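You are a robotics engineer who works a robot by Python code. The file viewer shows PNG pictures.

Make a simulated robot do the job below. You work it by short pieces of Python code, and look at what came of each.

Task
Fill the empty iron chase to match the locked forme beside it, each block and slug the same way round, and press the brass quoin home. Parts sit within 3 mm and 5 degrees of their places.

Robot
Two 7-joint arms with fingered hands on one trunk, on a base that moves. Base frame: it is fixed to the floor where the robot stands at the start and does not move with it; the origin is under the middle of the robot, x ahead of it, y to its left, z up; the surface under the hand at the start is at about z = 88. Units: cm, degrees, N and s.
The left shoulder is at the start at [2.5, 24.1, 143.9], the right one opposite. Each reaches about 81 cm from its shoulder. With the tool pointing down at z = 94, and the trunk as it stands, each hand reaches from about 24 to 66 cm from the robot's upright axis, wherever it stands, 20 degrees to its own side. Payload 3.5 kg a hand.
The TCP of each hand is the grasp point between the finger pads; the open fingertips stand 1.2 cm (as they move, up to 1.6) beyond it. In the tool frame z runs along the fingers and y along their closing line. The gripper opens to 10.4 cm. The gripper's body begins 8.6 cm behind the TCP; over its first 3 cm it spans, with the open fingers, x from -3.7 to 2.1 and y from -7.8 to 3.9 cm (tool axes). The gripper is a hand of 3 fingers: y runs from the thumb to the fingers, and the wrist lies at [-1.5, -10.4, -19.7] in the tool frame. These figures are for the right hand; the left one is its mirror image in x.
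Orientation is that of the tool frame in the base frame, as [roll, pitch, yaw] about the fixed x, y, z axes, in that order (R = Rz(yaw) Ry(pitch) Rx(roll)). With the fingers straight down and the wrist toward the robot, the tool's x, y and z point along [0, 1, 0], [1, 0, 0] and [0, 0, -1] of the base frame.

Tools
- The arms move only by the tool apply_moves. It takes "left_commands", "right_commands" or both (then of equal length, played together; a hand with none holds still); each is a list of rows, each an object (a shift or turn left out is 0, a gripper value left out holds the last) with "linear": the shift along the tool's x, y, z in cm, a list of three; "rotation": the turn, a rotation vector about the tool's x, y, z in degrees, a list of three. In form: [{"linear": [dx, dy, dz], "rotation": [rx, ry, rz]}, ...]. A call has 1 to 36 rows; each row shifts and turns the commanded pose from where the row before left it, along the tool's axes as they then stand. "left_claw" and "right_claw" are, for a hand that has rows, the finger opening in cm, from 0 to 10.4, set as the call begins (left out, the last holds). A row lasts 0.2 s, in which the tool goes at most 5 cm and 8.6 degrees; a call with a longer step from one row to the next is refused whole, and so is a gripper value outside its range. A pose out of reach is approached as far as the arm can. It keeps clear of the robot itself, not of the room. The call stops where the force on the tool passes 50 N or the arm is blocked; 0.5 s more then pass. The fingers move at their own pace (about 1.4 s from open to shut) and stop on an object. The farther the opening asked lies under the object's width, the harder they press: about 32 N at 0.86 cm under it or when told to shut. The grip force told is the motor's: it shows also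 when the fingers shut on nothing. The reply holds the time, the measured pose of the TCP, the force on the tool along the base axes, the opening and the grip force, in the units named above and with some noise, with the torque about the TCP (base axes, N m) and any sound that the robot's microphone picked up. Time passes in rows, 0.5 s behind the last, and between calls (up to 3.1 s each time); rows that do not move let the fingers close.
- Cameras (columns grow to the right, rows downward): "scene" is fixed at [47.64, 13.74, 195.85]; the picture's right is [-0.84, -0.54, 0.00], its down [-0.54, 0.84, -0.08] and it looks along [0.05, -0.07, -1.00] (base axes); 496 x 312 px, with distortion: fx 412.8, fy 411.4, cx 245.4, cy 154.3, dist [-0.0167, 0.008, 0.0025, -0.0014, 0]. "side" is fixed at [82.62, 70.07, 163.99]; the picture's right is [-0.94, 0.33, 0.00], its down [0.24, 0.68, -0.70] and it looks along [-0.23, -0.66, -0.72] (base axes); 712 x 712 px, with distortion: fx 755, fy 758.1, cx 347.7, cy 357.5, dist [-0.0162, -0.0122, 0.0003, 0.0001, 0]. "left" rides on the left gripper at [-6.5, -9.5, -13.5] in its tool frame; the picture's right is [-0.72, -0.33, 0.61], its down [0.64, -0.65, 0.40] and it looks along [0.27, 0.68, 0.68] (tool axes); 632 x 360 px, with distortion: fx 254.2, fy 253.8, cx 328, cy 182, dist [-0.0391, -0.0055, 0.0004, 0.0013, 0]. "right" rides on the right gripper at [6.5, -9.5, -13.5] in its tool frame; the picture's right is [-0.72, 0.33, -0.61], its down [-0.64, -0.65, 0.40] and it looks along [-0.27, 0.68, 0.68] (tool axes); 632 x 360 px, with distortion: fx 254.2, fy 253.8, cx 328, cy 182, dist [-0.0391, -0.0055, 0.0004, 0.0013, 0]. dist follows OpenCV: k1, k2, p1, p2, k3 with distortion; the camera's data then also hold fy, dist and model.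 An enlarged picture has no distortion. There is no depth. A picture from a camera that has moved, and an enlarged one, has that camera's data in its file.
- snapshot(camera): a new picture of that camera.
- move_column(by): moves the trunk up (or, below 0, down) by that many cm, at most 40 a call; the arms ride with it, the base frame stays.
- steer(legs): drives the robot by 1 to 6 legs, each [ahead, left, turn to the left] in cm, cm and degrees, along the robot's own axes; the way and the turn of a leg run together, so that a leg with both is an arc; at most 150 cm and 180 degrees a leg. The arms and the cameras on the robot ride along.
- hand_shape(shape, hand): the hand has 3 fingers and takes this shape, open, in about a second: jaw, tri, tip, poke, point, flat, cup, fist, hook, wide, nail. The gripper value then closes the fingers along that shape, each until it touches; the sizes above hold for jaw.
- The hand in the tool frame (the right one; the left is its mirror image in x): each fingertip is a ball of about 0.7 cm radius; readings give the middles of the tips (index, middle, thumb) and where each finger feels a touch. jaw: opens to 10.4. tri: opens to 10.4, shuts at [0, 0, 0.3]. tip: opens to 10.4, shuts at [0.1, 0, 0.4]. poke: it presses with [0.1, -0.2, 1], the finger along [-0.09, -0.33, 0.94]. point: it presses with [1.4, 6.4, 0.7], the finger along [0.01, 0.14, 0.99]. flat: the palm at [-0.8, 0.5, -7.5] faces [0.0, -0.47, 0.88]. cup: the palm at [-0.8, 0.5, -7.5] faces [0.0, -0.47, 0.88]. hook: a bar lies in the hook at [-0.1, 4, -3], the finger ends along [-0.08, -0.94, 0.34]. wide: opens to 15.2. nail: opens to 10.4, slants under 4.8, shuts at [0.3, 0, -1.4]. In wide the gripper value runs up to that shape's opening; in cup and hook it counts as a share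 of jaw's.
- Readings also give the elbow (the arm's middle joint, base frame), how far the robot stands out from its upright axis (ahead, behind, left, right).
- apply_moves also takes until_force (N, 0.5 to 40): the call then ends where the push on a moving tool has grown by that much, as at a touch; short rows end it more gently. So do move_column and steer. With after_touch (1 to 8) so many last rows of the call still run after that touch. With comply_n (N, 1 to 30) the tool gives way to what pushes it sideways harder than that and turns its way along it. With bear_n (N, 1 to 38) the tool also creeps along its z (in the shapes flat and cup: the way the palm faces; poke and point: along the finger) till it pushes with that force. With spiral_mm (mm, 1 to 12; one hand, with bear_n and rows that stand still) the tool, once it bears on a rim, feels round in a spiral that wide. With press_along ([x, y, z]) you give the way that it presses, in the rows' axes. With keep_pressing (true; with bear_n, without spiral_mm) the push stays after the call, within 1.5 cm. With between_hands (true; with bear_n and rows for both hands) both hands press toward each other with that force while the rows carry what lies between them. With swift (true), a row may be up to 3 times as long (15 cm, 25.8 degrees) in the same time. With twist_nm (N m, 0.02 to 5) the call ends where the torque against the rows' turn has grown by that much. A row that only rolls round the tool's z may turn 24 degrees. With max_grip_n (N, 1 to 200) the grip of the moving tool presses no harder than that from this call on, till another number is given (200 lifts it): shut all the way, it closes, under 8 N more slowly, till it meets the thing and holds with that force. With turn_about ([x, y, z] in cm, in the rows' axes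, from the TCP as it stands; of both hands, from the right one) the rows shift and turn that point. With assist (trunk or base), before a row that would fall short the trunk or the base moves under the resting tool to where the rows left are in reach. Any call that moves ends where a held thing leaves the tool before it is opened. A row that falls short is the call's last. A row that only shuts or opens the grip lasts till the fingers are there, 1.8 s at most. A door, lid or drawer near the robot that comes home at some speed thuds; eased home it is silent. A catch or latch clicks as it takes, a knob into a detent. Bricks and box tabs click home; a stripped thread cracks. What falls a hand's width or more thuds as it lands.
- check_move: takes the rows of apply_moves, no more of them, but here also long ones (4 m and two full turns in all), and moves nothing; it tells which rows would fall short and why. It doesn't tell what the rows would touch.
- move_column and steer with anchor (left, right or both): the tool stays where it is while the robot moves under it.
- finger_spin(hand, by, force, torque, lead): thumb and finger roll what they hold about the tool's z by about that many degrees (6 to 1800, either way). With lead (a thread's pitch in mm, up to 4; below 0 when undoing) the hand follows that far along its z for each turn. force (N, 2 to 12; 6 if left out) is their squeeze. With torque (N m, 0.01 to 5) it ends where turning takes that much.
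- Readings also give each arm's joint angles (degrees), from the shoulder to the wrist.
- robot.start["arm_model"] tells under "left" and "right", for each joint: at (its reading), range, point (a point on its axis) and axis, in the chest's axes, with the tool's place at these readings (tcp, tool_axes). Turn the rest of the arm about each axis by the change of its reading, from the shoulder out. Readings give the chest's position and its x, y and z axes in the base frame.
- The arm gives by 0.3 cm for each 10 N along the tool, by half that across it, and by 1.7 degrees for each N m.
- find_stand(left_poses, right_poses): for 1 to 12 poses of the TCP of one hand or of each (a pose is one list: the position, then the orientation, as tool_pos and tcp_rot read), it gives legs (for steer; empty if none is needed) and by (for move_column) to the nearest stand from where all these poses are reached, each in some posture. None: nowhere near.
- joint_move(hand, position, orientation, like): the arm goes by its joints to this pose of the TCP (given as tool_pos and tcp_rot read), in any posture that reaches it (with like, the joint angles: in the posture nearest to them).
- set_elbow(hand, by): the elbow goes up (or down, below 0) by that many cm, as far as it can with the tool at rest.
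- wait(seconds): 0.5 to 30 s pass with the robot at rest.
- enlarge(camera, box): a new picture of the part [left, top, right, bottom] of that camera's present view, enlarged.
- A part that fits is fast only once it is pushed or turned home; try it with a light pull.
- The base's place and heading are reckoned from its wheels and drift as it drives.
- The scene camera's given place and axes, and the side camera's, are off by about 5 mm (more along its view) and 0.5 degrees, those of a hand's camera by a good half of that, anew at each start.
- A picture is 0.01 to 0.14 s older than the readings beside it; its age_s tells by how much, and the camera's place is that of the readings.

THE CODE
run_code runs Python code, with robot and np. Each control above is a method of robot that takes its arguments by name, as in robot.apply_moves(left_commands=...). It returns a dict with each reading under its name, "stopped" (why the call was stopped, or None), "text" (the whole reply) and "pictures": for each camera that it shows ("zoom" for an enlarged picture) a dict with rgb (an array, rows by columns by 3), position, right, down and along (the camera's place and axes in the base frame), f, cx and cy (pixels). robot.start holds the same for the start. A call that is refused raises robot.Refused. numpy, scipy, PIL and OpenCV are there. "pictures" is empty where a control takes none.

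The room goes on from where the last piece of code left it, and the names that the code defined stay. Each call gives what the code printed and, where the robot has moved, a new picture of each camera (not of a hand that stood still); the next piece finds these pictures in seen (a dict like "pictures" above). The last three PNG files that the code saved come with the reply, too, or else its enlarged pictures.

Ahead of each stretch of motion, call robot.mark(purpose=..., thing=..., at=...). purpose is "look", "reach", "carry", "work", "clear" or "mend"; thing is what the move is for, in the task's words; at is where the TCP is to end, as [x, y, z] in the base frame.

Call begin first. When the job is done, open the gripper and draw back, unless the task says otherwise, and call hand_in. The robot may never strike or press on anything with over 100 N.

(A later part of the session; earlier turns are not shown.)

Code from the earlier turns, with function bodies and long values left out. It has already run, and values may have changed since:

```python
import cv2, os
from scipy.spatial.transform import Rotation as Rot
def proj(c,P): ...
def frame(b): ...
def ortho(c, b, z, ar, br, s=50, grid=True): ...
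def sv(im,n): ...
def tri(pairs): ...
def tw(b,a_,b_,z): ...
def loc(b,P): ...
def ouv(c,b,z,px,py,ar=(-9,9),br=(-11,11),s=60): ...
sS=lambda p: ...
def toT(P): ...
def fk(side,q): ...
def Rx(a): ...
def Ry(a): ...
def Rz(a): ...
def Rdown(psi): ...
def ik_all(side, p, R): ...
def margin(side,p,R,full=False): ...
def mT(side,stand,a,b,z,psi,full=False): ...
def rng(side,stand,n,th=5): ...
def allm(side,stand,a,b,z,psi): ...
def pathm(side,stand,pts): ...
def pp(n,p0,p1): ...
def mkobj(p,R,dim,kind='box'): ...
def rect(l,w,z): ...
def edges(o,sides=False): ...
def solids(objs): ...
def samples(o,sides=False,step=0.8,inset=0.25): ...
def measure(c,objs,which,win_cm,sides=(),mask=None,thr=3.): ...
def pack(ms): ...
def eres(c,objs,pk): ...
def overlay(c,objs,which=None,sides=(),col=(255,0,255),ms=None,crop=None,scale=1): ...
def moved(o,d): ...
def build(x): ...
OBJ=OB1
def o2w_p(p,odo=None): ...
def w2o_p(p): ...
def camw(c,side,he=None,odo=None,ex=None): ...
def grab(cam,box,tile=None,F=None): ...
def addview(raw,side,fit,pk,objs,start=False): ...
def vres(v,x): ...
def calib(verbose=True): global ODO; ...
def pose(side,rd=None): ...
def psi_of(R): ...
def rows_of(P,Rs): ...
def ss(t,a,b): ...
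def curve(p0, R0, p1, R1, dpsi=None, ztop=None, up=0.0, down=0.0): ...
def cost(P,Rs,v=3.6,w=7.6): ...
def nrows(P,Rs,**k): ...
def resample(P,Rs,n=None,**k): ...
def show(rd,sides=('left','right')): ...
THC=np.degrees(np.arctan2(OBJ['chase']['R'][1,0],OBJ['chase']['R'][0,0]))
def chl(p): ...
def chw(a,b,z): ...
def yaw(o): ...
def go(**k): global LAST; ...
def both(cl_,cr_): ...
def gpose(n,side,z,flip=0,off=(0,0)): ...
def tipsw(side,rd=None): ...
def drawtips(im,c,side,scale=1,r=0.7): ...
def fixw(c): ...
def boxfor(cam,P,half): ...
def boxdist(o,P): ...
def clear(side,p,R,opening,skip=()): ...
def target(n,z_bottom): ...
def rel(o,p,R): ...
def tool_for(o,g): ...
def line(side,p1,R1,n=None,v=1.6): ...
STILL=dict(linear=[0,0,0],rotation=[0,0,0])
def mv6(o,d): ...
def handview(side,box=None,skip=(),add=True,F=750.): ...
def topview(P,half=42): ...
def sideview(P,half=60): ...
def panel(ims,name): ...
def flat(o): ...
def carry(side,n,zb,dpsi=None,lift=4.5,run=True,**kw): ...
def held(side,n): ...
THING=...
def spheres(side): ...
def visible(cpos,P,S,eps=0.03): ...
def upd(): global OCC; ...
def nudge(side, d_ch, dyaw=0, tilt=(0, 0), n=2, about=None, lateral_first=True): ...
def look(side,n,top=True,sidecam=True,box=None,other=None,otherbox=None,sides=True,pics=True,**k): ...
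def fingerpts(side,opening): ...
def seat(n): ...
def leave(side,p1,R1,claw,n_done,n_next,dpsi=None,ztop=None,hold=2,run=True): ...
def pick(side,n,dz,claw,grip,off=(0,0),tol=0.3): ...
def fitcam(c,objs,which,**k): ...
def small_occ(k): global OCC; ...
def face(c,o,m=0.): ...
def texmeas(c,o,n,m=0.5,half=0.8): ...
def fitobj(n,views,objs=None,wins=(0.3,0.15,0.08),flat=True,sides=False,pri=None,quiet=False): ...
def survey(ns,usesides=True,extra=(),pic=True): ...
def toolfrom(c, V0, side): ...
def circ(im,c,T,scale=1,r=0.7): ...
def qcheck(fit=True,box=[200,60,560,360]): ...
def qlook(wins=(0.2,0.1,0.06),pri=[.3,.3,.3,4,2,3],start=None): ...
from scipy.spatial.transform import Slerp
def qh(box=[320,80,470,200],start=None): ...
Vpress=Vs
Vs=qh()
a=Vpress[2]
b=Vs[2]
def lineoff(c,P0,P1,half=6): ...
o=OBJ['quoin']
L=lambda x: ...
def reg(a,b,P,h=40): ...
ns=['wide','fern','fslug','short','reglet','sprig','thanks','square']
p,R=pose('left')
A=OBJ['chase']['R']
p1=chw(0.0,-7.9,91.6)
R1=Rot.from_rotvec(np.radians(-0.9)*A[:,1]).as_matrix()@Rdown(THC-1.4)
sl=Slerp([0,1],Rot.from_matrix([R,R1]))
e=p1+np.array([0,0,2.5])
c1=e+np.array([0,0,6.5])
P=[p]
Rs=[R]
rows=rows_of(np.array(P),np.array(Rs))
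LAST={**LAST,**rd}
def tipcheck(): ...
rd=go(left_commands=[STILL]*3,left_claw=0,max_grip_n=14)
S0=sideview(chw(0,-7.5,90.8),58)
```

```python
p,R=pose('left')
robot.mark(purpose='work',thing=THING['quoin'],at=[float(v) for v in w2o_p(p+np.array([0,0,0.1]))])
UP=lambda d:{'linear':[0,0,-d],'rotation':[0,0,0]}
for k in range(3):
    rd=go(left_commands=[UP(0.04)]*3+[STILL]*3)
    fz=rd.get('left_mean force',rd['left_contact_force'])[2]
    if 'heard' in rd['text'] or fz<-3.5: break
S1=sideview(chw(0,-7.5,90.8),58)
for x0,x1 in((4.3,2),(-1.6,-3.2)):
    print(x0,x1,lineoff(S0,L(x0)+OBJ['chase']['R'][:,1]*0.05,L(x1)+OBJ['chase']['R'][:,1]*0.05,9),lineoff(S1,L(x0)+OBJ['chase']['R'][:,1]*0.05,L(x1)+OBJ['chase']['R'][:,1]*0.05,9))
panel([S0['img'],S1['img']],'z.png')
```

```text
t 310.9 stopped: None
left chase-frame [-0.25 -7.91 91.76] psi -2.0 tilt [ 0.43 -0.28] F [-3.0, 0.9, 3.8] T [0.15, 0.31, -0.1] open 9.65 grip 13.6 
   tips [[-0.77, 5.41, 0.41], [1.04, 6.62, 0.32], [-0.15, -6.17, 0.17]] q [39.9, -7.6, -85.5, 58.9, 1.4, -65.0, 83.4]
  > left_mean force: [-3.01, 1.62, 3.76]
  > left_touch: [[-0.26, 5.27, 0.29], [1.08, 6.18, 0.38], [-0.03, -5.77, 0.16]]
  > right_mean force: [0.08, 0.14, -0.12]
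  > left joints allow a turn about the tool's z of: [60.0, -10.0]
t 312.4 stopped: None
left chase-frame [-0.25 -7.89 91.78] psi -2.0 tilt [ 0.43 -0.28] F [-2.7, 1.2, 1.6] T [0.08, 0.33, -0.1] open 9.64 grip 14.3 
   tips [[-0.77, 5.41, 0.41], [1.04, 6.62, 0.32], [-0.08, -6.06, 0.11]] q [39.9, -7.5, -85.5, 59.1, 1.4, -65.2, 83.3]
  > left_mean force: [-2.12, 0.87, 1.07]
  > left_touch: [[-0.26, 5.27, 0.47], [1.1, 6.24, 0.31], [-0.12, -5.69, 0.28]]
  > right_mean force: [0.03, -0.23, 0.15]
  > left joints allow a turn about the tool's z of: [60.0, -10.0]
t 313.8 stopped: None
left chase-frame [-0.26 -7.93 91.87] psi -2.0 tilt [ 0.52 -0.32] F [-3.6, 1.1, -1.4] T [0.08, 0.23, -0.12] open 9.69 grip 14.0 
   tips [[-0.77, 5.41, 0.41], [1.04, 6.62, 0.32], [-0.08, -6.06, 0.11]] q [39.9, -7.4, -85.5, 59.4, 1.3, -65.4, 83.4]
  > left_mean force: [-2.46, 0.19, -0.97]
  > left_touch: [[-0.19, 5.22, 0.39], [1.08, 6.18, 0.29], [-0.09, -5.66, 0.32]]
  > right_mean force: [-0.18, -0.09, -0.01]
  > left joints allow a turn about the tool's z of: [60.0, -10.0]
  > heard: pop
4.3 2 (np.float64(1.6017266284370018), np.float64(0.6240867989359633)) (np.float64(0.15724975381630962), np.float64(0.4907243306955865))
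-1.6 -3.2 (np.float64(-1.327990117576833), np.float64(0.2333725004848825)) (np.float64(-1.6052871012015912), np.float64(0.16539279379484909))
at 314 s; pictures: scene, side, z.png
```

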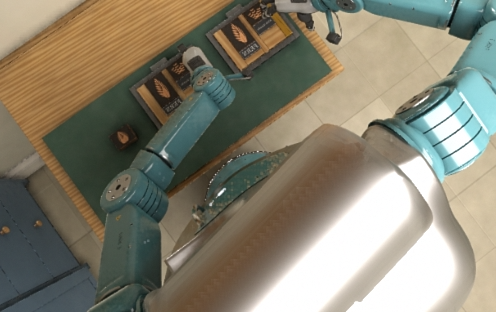

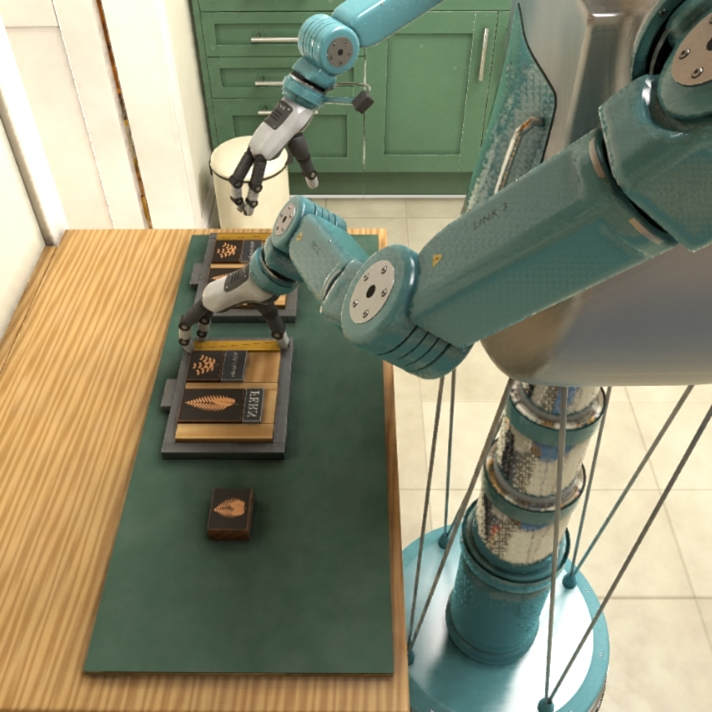

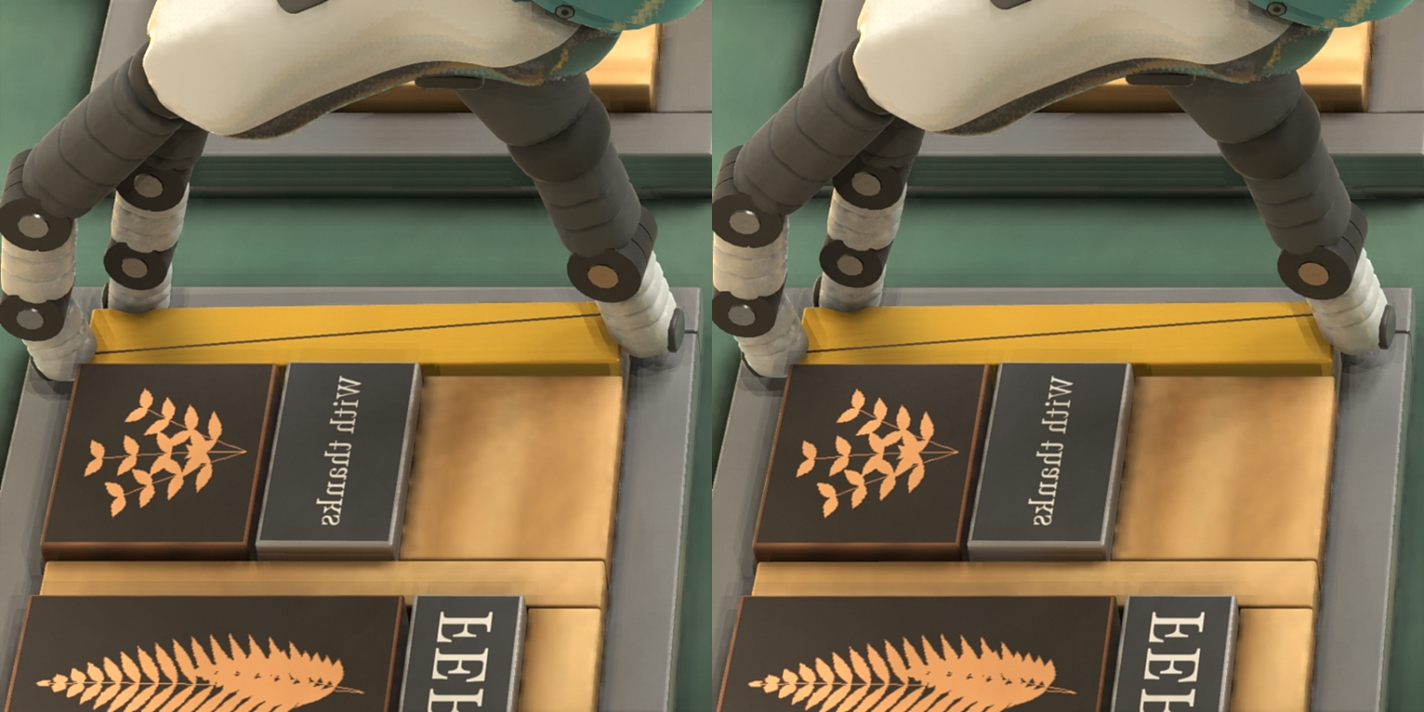

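```python
upd()
print([n for n in OBJ])
cr=handview('right',[190,150,370,310],skip=('r_quoin',),add=False,F=1400.)
sd=sideview(OBJ['r_quoin']['p'],50); tv=topview(OBJ['r_quoin']['p'])
for n in ['r_quoin','r_square','r_thanks','r_sprig']:
    if n in OBJ: fitobj(n,[cr,sd,tv],flat=False,sides=True,wins=(0.15,0.08,0.05),pri=[.3,.3,.3,.05,.05,1])
for n in ['r_quoin']:
    fitobj(n,[cr],flat=False,sides=True,wins=(0.15,0.08,0.05),pri=[.3,.3,.3,.05,.05,1])
z=grab('right',[238,244,282,292])
cz={**z,'pos':cr['pos']}
c0=camw(grab('right',[190,150,370,310],(210,120),1400.),'right'); Q=cr['R'].T@c0['R']
cz=camw(z,'right'); cz['pos']=cr['pos']; cz['R']=cz['R']@Q.T
sv(overlay(cz,OBJ,sides=['r_quoin'],scale=3),'z1.png')
sv(overlay(cr,OBJ,sides=['r_quoin']),'z2.png')
sv(overlay(sd,OBJ,sides=['r_quoin'],scale=2),'z3.png')
```

```text
['wide', 'fern', 'fslug', 'short', 'reglet', 'sprig', 'thanks', 'square', 'quoin', 'spare', 'chase', 'ref', 'mat', 'r_wide', 'r_fern', 'r_fslug', 'r_short', 'r_reglet', 'r_sprig', 'r_thanks', 'r_square', 'r_quoin']
right 2 (901, 1201, 3)
right fit [-0.12 -0.06  0.05 -0.04 -0.08  0.1 ] 198 med 0.017 inl 0.94
r_quoin moved [-0.03  0.04  0.12  0.01 -0.   -0.08] -> chase frame [ -0.07 -31.94  91.86] yaw -0.11 tilt(a,b) [ 0.   -0.01] [('right', 34, 35, 'tex0'), ('side', 22, 23, 'tex0'), ('scene', 19, 21, 'tex0')]
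r_square moved [-0.01  0.01  0.02 -0.01 -0.01 -0.26] -> chase frame [ -3.79 -28.16  91.56] yaw -0.29 tilt(a,b) [-0.01  0.01] [('right', 30, 31, 'tex0'), ('side', 0, 0, 'tex0'), ('scene', 20, 20, 'tex0')]
r_thanks moved [ 0.01 -0.04 -0.03 -0.01 -0.   -0.15] -> chase frame [ -0.01 -28.2   91.92] yaw -0.18 tilt(a,b) [-0.01  0.01] [('right', 24, 25, 'tex0'), ('side', 9, 10, 'tex0'), ('scene', 15, 17, 'tex0')]
r_sprig moved [-0.11 -0.02  0.06  0.   -0.02  0.05] -> chase frame [  3.62 -28.23  92.  ] yaw 0.02 tilt(a,b) [-0.02 -0.01] [('right', 31, 31, 'tex0'), ('side', 14, 14, 'tex0'), ('scene', 10, 16, 'tex0')]
r_quoin moved [-0.11  0.08  0.32  0.02 -0.   -0.04] -> chase frame [ -0.16 -31.93  92.07] yaw -0.06 tilt(a,b) [ 0.   -0.02] [('right', 46, 46, 'tex0')]
right 2 (901, 1201, 3)
at 320 s; pictures: z1.png, z2.png, z3.png
```

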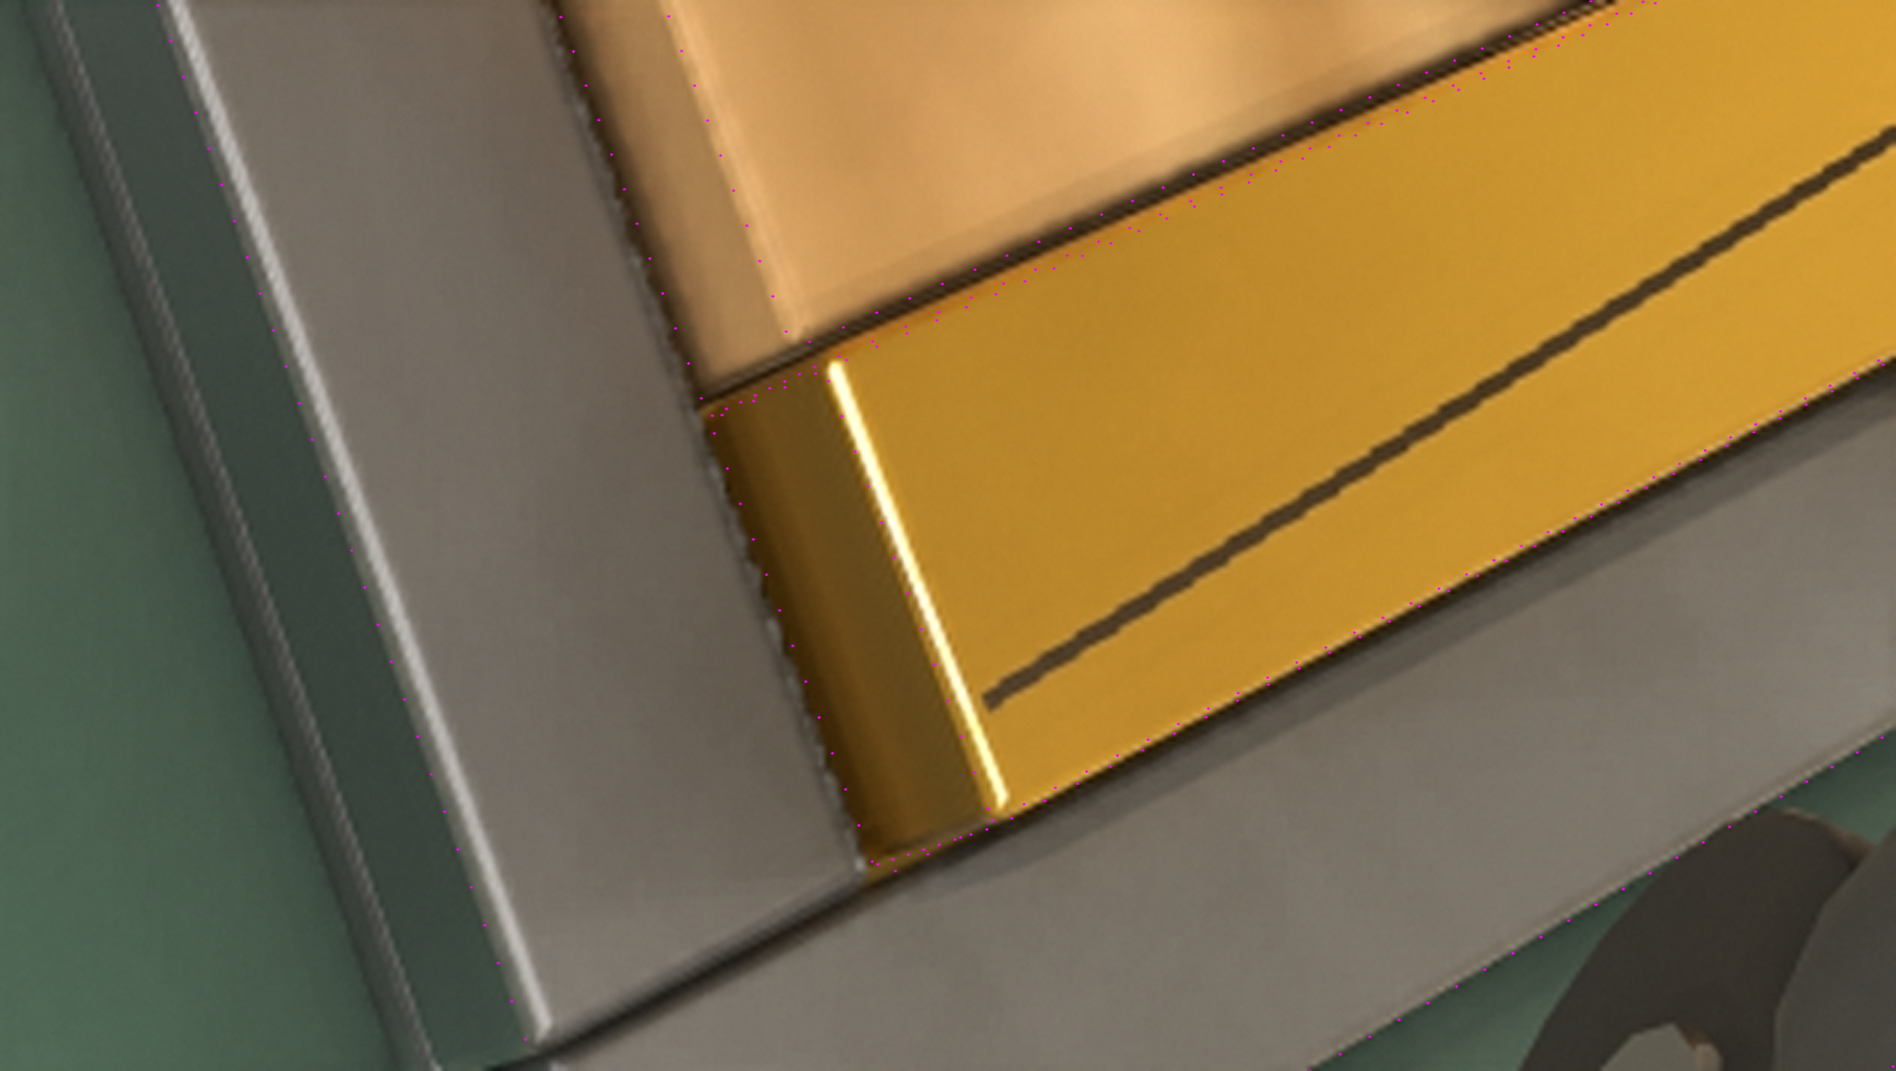

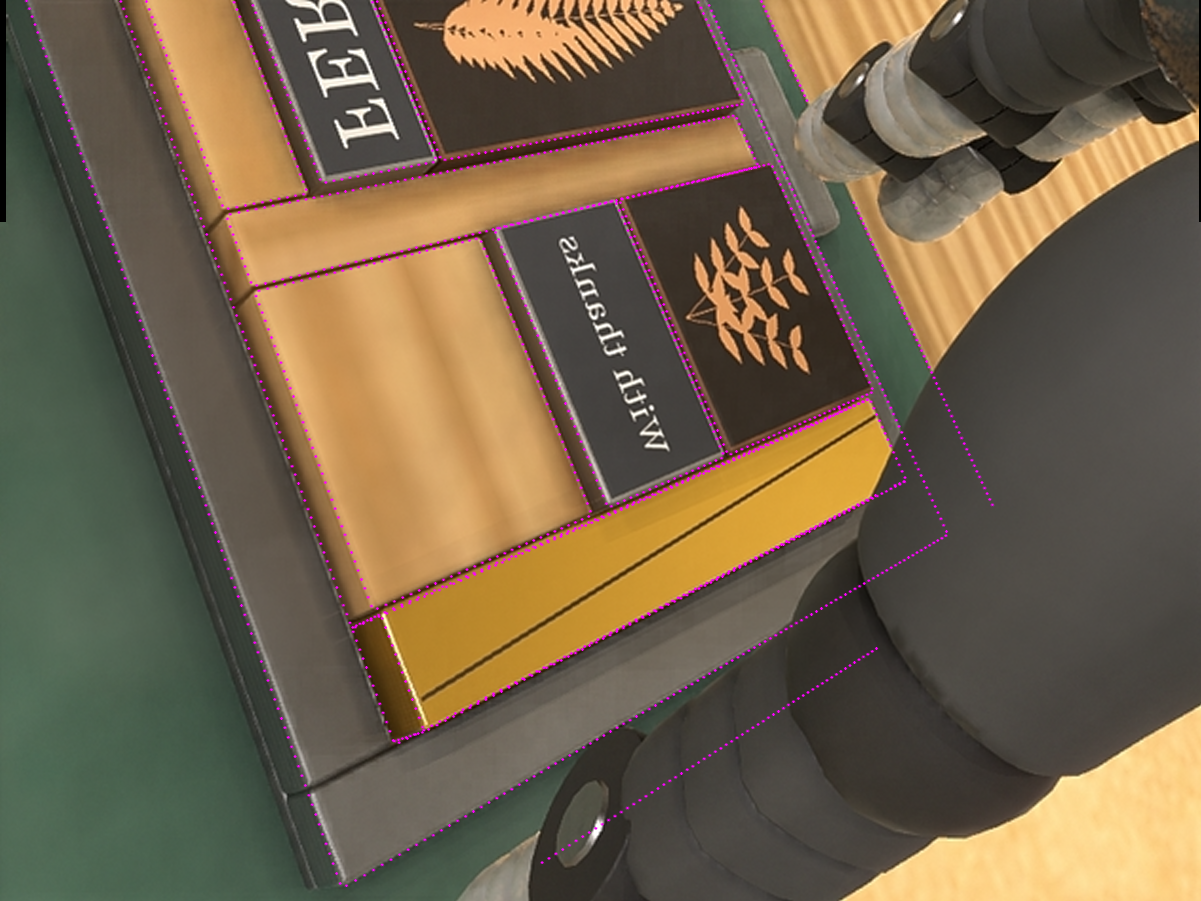

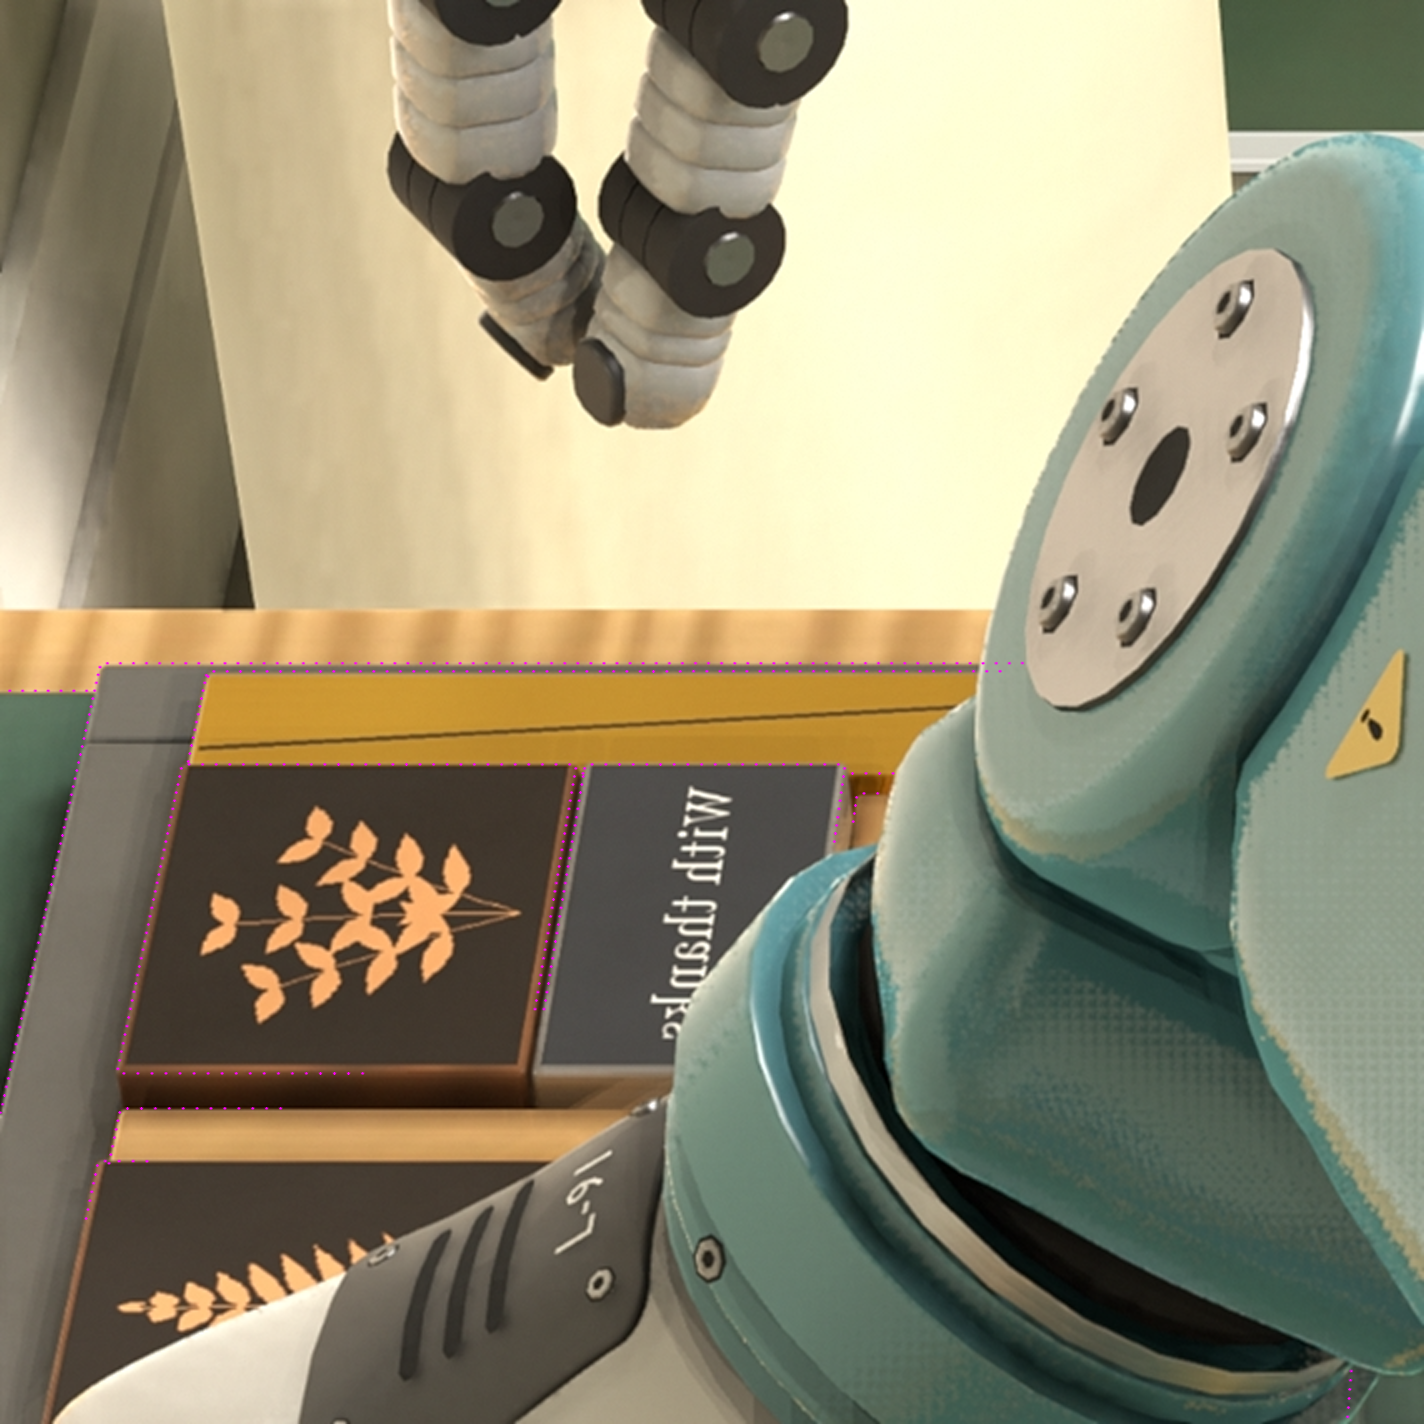

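```python
def qfine(pic=False,left=True):
    upd(); Vs=[]
    if left: Vs.append(handview('left',[260,150,460,360],skip=('quoin',),add=False,F=900.))
    Vs.append(handview('right',[140,0,320,110],skip=('quoin',),add=False,F=1300.))
    Vs.append(sideview(chw(0,-7.5,90.8),58))
    o=fitobj('quoin',Vs,flat=False,sides=True,wins=(0.15,0.08,0.05),pri=[.3,.3,.3,2,2,3]); OBJ['quoin']=o
    print('  ends',[np.round(chl(o['p']+o['R'][:,0]*s),3).tolist() for s in(5.95,-5.95)])
    if pic:
        for c,nm in zip(Vs[::-1],['ovs.png','ovr.png','ovl.png']): sv(overlay(c,OBJ,sides=['quoin'],scale=2 if c['name']=='side' else 1),nm)
    return Vs
Vq=qfine(True)
for k in range(2): qfine()
```

```text
left 2 (768, 792, 3)
left fit [ 0.03 -0.49 -0.19  1.4   0.1  -0.68] 66 med 0.026 inl 0.89
right 1 (669, 1185, 3)
right fit [-0.08 -0.12 -0.05  0.13 -0.03 -0.02] 149 med 0.014 inl 1.0
quoin moved [ 0.03  0.11  0.03 -0.95 -0.02  0.8 ] -> chase frame [ 0.01 -7.39 91.76] yaw 1.20 tilt(a,b) [-0.34 -0.27] [('left', 14, 16, 'tex0'), ('right', 26, 26, 'tex0'), ('side', 20, 21, 'tex0')]
  ends [[5.96, -7.267, 91.796], [-5.937, -7.515, 91.723]]
left 2 (768, 792, 3)
left fit [ 0.04 -0.53 -0.19  1.52  0.11 -0.79] 67 med 0.025 inl 0.9
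right 1 (669, 1185, 3)
right fit [-0.08 -0.13 -0.06  0.14 -0.04 -0.01] 150 med 0.014 inl 1.0
quoin moved [ 0.01  0.   -0.   -0.12  0.01  0.06] -> chase frame [ 0.02 -7.39 91.76] yaw 1.26 tilt(a,b) [-0.38 -0.16] [('left', 13, 19, 'tex0'), ('right', 26, 26, 'tex0'), ('side', 20, 20, 'tex0')]
  ends [[5.964, -7.257, 91.798], [-5.932, -7.519, 91.719]]
left 2 (768, 792, 3)
left fit [ 0.03 -0.48 -0.19  1.37  0.1  -0.69] 67 med 0.028 inl 0.88
right 1 (669, 1185, 3)
right fit [-0.08 -0.13 -0.06  0.14 -0.04 -0.01] 150 med 0.014 inl 1.0
quoin moved [-0.    0.   -0.    0.09 -0.08  0.02] -> chase frame [ 0.01 -7.39 91.76] yaw 1.28 tilt(a,b) [-0.43 -0.27] [('left', 14, 22, 'tex0'), ('right', 26, 26, 'tex0'), ('side', 20, 20, 'tex0')]
  ends [[5.96, -7.254, 91.802], [-5.937, -7.52, 91.712]]
at 332 s; pictures: ovs.png, ovr.png, ovl.png
```

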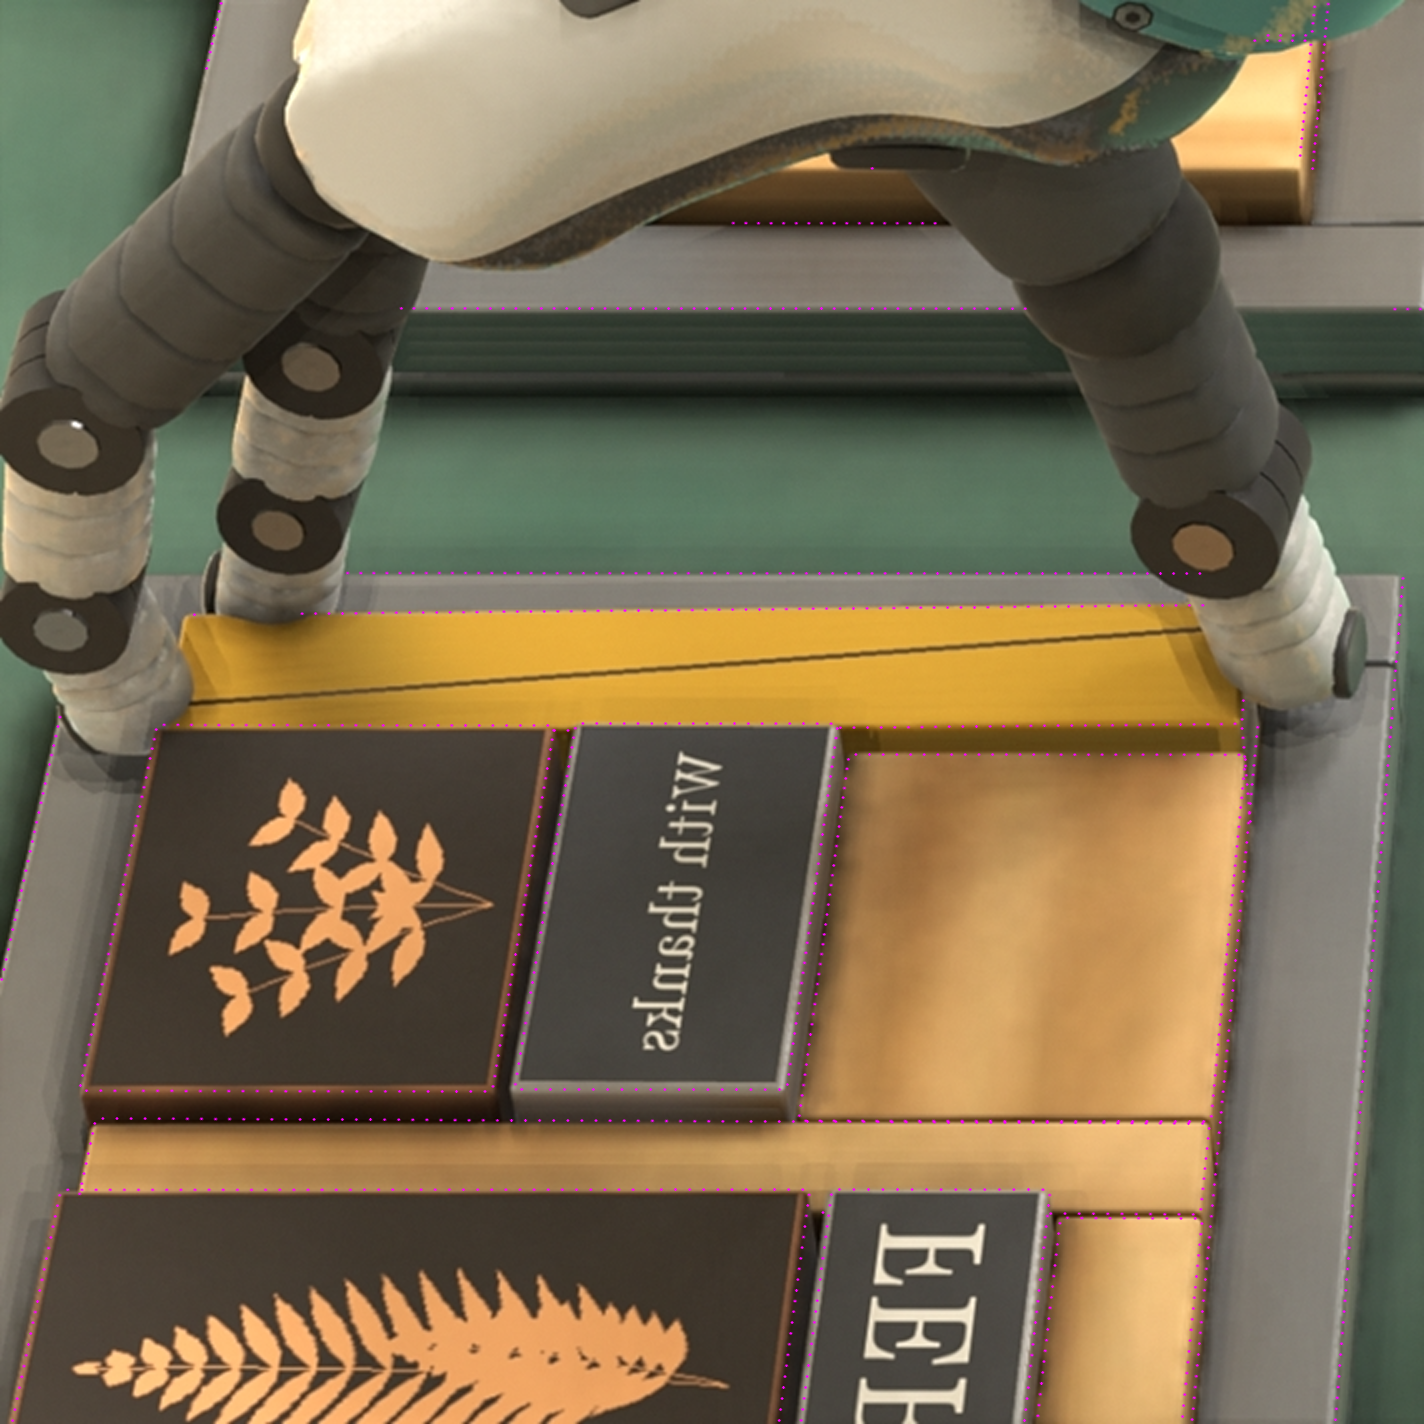

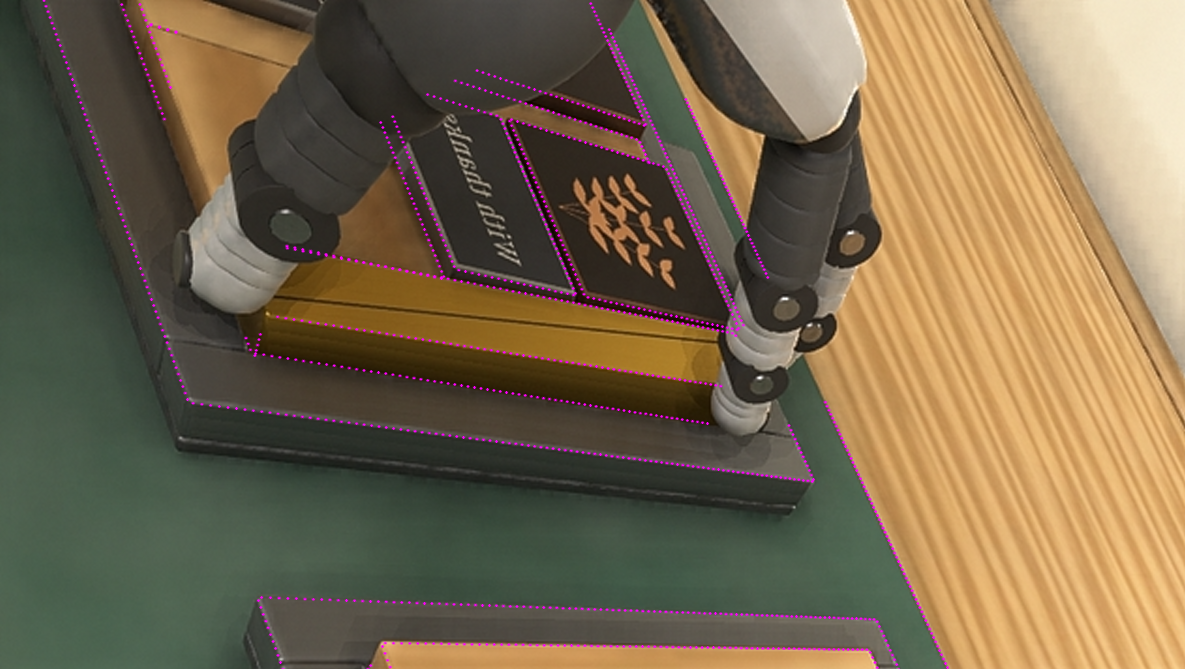

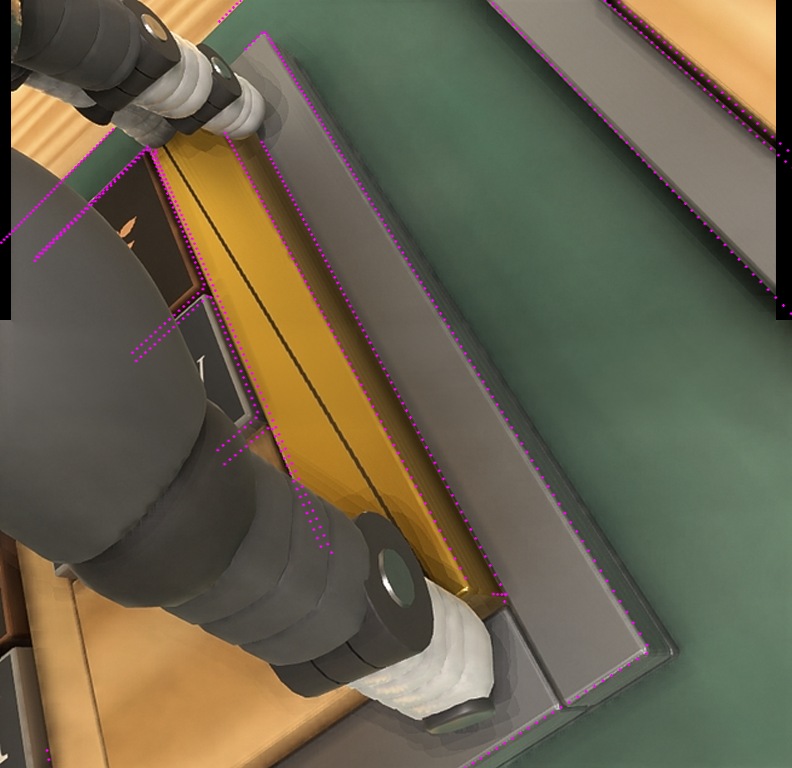

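```python
o=OBJ['quoin']; near=o['p']-o['R'][:,0]*5.95
def fr(rd,side='left'):
    A=OBJ['chase']['R']; F=np.array(rd.get(side+'_mean force',rd[side+'_contact_force'])); T=np.array(rd[side+'_wrist_torque'])
    print('   chase-frame F',np.round(A.T@F,1),'T',np.round(A.T@T,2),[l for l in rd['text'].split('\n') if 'heard' in l]); return A.T@F
p,R=pose('left')
robot.mark(purpose='work',thing=THING['quoin'],at=[float(v) for v in w2o_p(p+np.array([0,0,-0.2]))])
rd=go(left_commands=nudge('left',[-0.04,0,-0.14],dyaw=-0.9,tilt=(0.4,0),n=4,about=near)+[STILL]*3); F=fr(rd)
qfine(left=False)
for k in range(4):
    if 'heard' in rd['text'] or F[2]>9: break
    rd=go(left_commands=[UP(-0.035)]*3+[STILL]*3); F=fr(rd); qfine(left=False)
```

```text
t 334.0 stopped: None
left chase-frame [-0.28 -7.97 91.84] psi -2.4 tilt [ 0.15 -0.17] F [-3.6, 0.8, 1.0] T [0.11, 0.17, 0.1] open 9.69 grip 13.7 
   tips [[-0.77, 5.41, 0.41], [1.22, 6.6, 0.32], [-0.08, -6.06, 0.11]] q [40.0, -7.4, -85.4, 59.2, 1.7, -65.0, 82.7]
  > left_mean force: [-3.2, 0.75, 1.85]
  > left_touch: [[-0.2, 5.25, 0.34], [1.08, 6.1, 0.22], [0.04, -5.7, 0.31]]
  > right_mean force: [-0.08, 0.0, -0.13]
  > left joints allow a turn about the tool's z of: [60.0, -10.0]
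   chase-frame F [-3.3 -0.4  1.8] T [0.05 0.2  0.1 ] []
right 1 (669, 1185, 3)
right fit [-0.07 -0.12 -0.06  0.13 -0.03 -0.01] 154 med 0.015 inl 0.98
quoin moved [ 0.01 -0.05 -0.02  0.4   0.02 -0.44] -> chase frame [ 0.04 -7.43 91.74] yaw 0.83 tilt(a,b) [-0.27 -0.64] [('right', 26, 26, 'tex0'), ('side', 22, 23, 'tex0')]
  ends [[5.985, -7.343, 91.767], [-5.914, -7.517, 91.709]]
t 337.0 stopped: None
left chase-frame [-0.24 -8.03 91.82] psi -2.4 tilt [ 0.24 -0.21] F [-3.5, 1.9, 6.2] T [0.14, 0.31, 0.03] open 9.69 grip 13.9 
   tips [[-0.77, 5.41, 0.41], [1.22, 6.6, 0.32], [-0.05, -6.14, 0.13]] q [39.9, -7.5, -85.4, 58.9, 1.5, -64.8, 82.7]
  > left_mean force: [-4.2, 1.53, 4.7]
  > left_touch: [[-0.23, 5.34, 0.3], [1.17, 6.23, 0.29], [0.03, -5.72, 0.19]]
  > right_mean force: [0.52, -0.14, -0.08]
  > left joints allow a turn about the tool's z of: [60.0, -10.0]
   chase-frame F [-4.5 -0.   4.7] T [0.03 0.34 0.03] []
right 1 (669, 1185, 3)
right fit [-0.08 -0.12 -0.06  0.13 -0.03 -0.01] 152 med 0.015 inl 0.99
quoin moved [-0.01 -0.01 -0.02  0.18  0.13 -0.03] -> chase frame [ 0.02 -7.44 91.72] yaw 0.80 tilt(a,b) [-0.09 -0.76] [('right', 26, 26, 'tex0'), ('side', 22, 22, 'tex0')]
  ends [[5.974, -7.36, 91.733], [-5.924, -7.526, 91.713]]
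t 339.9 stopped: None
left chase-frame [-0.24 -8.07 91.79] psi -2.5 tilt [ 0.24 -0.21] F [-4.6, 2.4, 7.7] T [0.12, 0.32, 0.05] open 9.69 grip 13.8 
   tips [[-0.52, 5.43, 0.43], [1.22, 6.6, 0.32], [-0.05, -6.14, 0.13]] q [39.9, -7.7, -85.4, 58.6, 1.5, -64.6, 82.6]
  > left_mean force: [-3.87, 3.0, 7.3]
  > left_touch: [[-0.22, 5.28, 0.34], [1.22, 6.25, 0.3], [0.12, -5.71, 0.21]]
  > right_mean force: [-0.04, -0.04, 0.5]
  > left joints allow a turn about the tool's z of: [60.0, -10.0]
   chase-frame F [-4.7  1.5  7.3] T [0.   0.34 0.05] []
right 1 (669, 1185, 3)
right fit [-0.07 -0.12 -0.07  0.13 -0.01 -0.02] 155 med 0.016 inl 0.99
quoin moved [ 0.01 -0.01 -0.01  0.09  0.04 -0.06] -> chase frame [ 0.04 -7.45 91.71] yaw 0.74 tilt(a,b) [-0.02 -0.83] [('right', 26, 26, 'tex0'), ('side', 23, 23, 'tex0')]
  ends [[5.993, -7.375, 91.717], [-5.906, -7.529, 91.711]]
t 342.8 stopped: None
left chase-frame [-0.13 -8.03 91.82] psi -2.5 tilt [ 0.24 -0.21] F [-5.1, 3.2, 9.1] T [0.14, 0.36, 0.13] open 9.69 grip 14.0 
   tips [[-0.52, 5.43, 0.43], [1.22, 6.6, 0.32], [-0.09, -6.14, 0.08]] q [39.9, -7.8, -85.3, 58.3, 1.4, -64.5, 82.7]
  > left_mean force: [-5.19, 3.03, 9.06]
  > left_touch: [[-0.21, 5.24, 0.25], [1.17, 6.23, 0.33], [-0.04, -5.66, 0.15]]
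  > right_mean force: [-0.13, 0.19, 0.37]
  > left joints allow a turn about the tool's z of: [60.0, -10.0]
   chase-frame F [-5.9  1.1  9.1] T [0.01 0.39 0.13] []
right 1 (669, 1185, 3)
right fit [-0.07 -0.13 -0.08  0.15 -0.01 -0.02] 152 med 0.014 inl 0.99
quoin moved [-0.03  0.01  0.    0.01  0.05 -0.01] -> chase frame [ 0.01 -7.45 91.71] yaw 0.73 tilt(a,b) [ 0.03 -0.82] [('right', 25, 26, 'tex0'), ('side', 21, 21, 'tex0')]
  ends [[5.959, -7.378, 91.712], [-5.94, -7.529, 91.717]]
at 344 s; pictures: scene, side, 784_zoom.png, 786_zoom.png, 787_zoom.png
```

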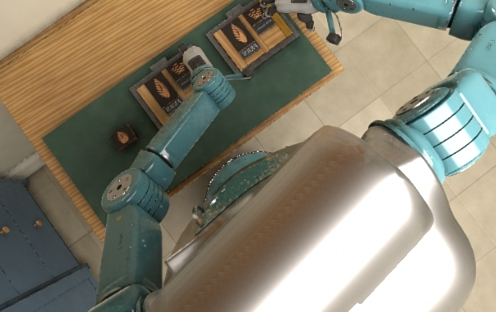

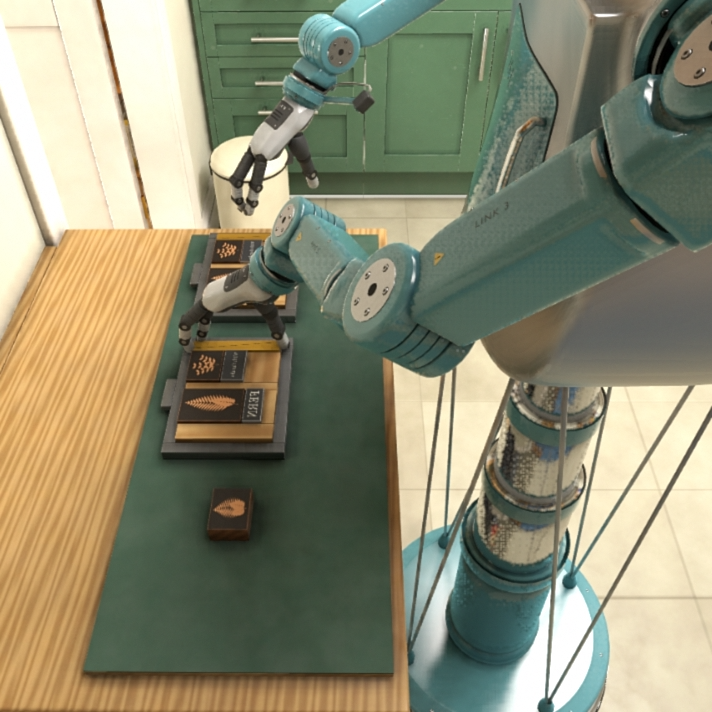

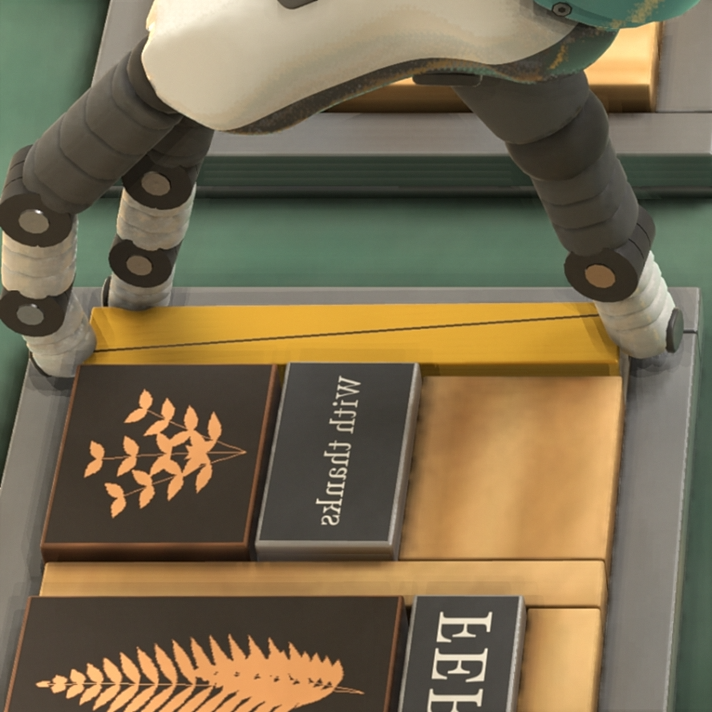

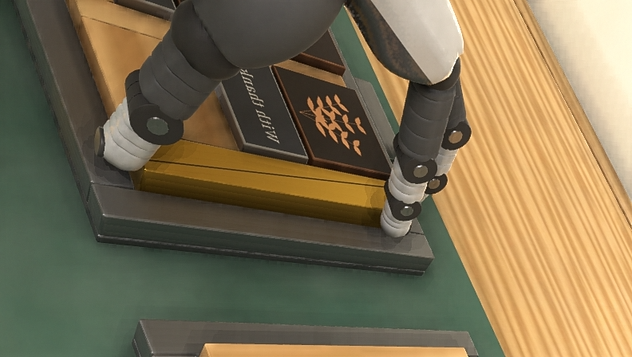

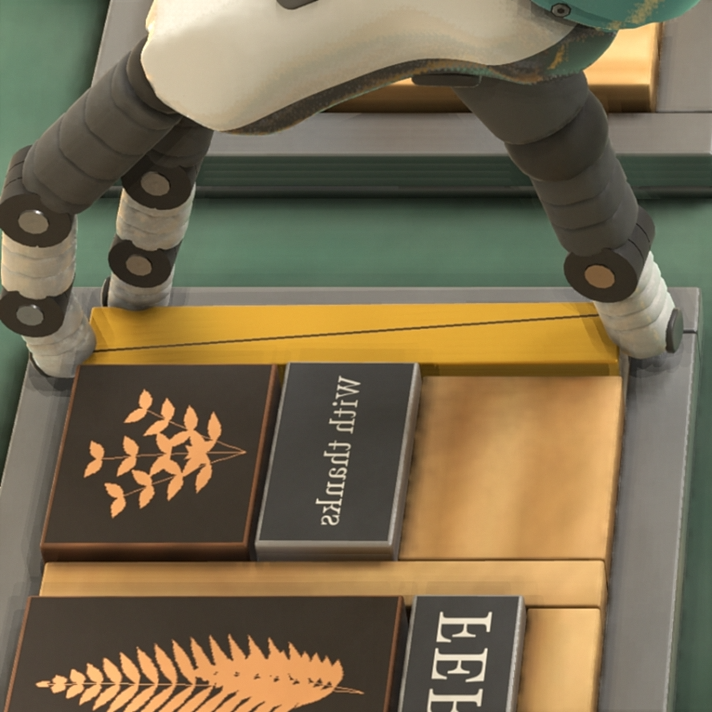

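```python
o=OBJ['quoin']; near=o['p']-o['R'][:,0]*5.95
rd=go(left_commands=nudge('left',[-0.15,0.02,0.26],dyaw=-0.55,tilt=(0.3,0),n=4,about=near,lateral_first=False)+[STILL]*3); F=fr(rd)
Vq=qfine(left=False)
```

```text
t 347.9 stopped: None
left chase-frame [-0.34 -7.91 91.85] psi -3.0 tilt [-0.17 -0.14] F [-1.9, 1.0, 4.7] T [0.1, 0.28, 0.05] open 9.69 grip 13.8 
   tips [[-0.65, 5.54, 0.46], [1.21, 6.75, 0.17], [-0.11, -6.0, 0.07]] q [39.9, -7.3, -85.3, 59.3, 1.8, -64.7, 82.1]
  > left_mean force: [-1.37, 0.57, 4.3]
  > left_touch: [[-0.03, 5.41, 0.32], [1.23, 6.31, 0.22], [0.04, -5.58, 0.16]]
  > right_mean force: [0.4, -0.29, 0.18]
  > left joints allow a turn about the tool's z of: [60.0, -10.0]
   chase-frame F [-1.5  0.1  4.3] T [-0.    0.3   0.05] []
right 1 (669, 1185, 3)
right fit [-0.06 -0.13 -0.07  0.17 -0.   -0.01] 151 med 0.015 inl 0.98
quoin moved [ 0.03 -0.    0.   -0.09 -0.01 -0.1 ] -> chase frame [ 0.04 -7.45 91.72] yaw 0.63 tilt(a,b) [-0.01 -0.73] [('right', 26, 26, 'tex0'), ('side', 22, 22, 'tex0')]
  ends [[5.989, -7.381, 91.718], [-5.91, -7.513, 91.713]]
at 349 s; pictures: scene, side, 790_zoom.png, 791_zoom.png
```

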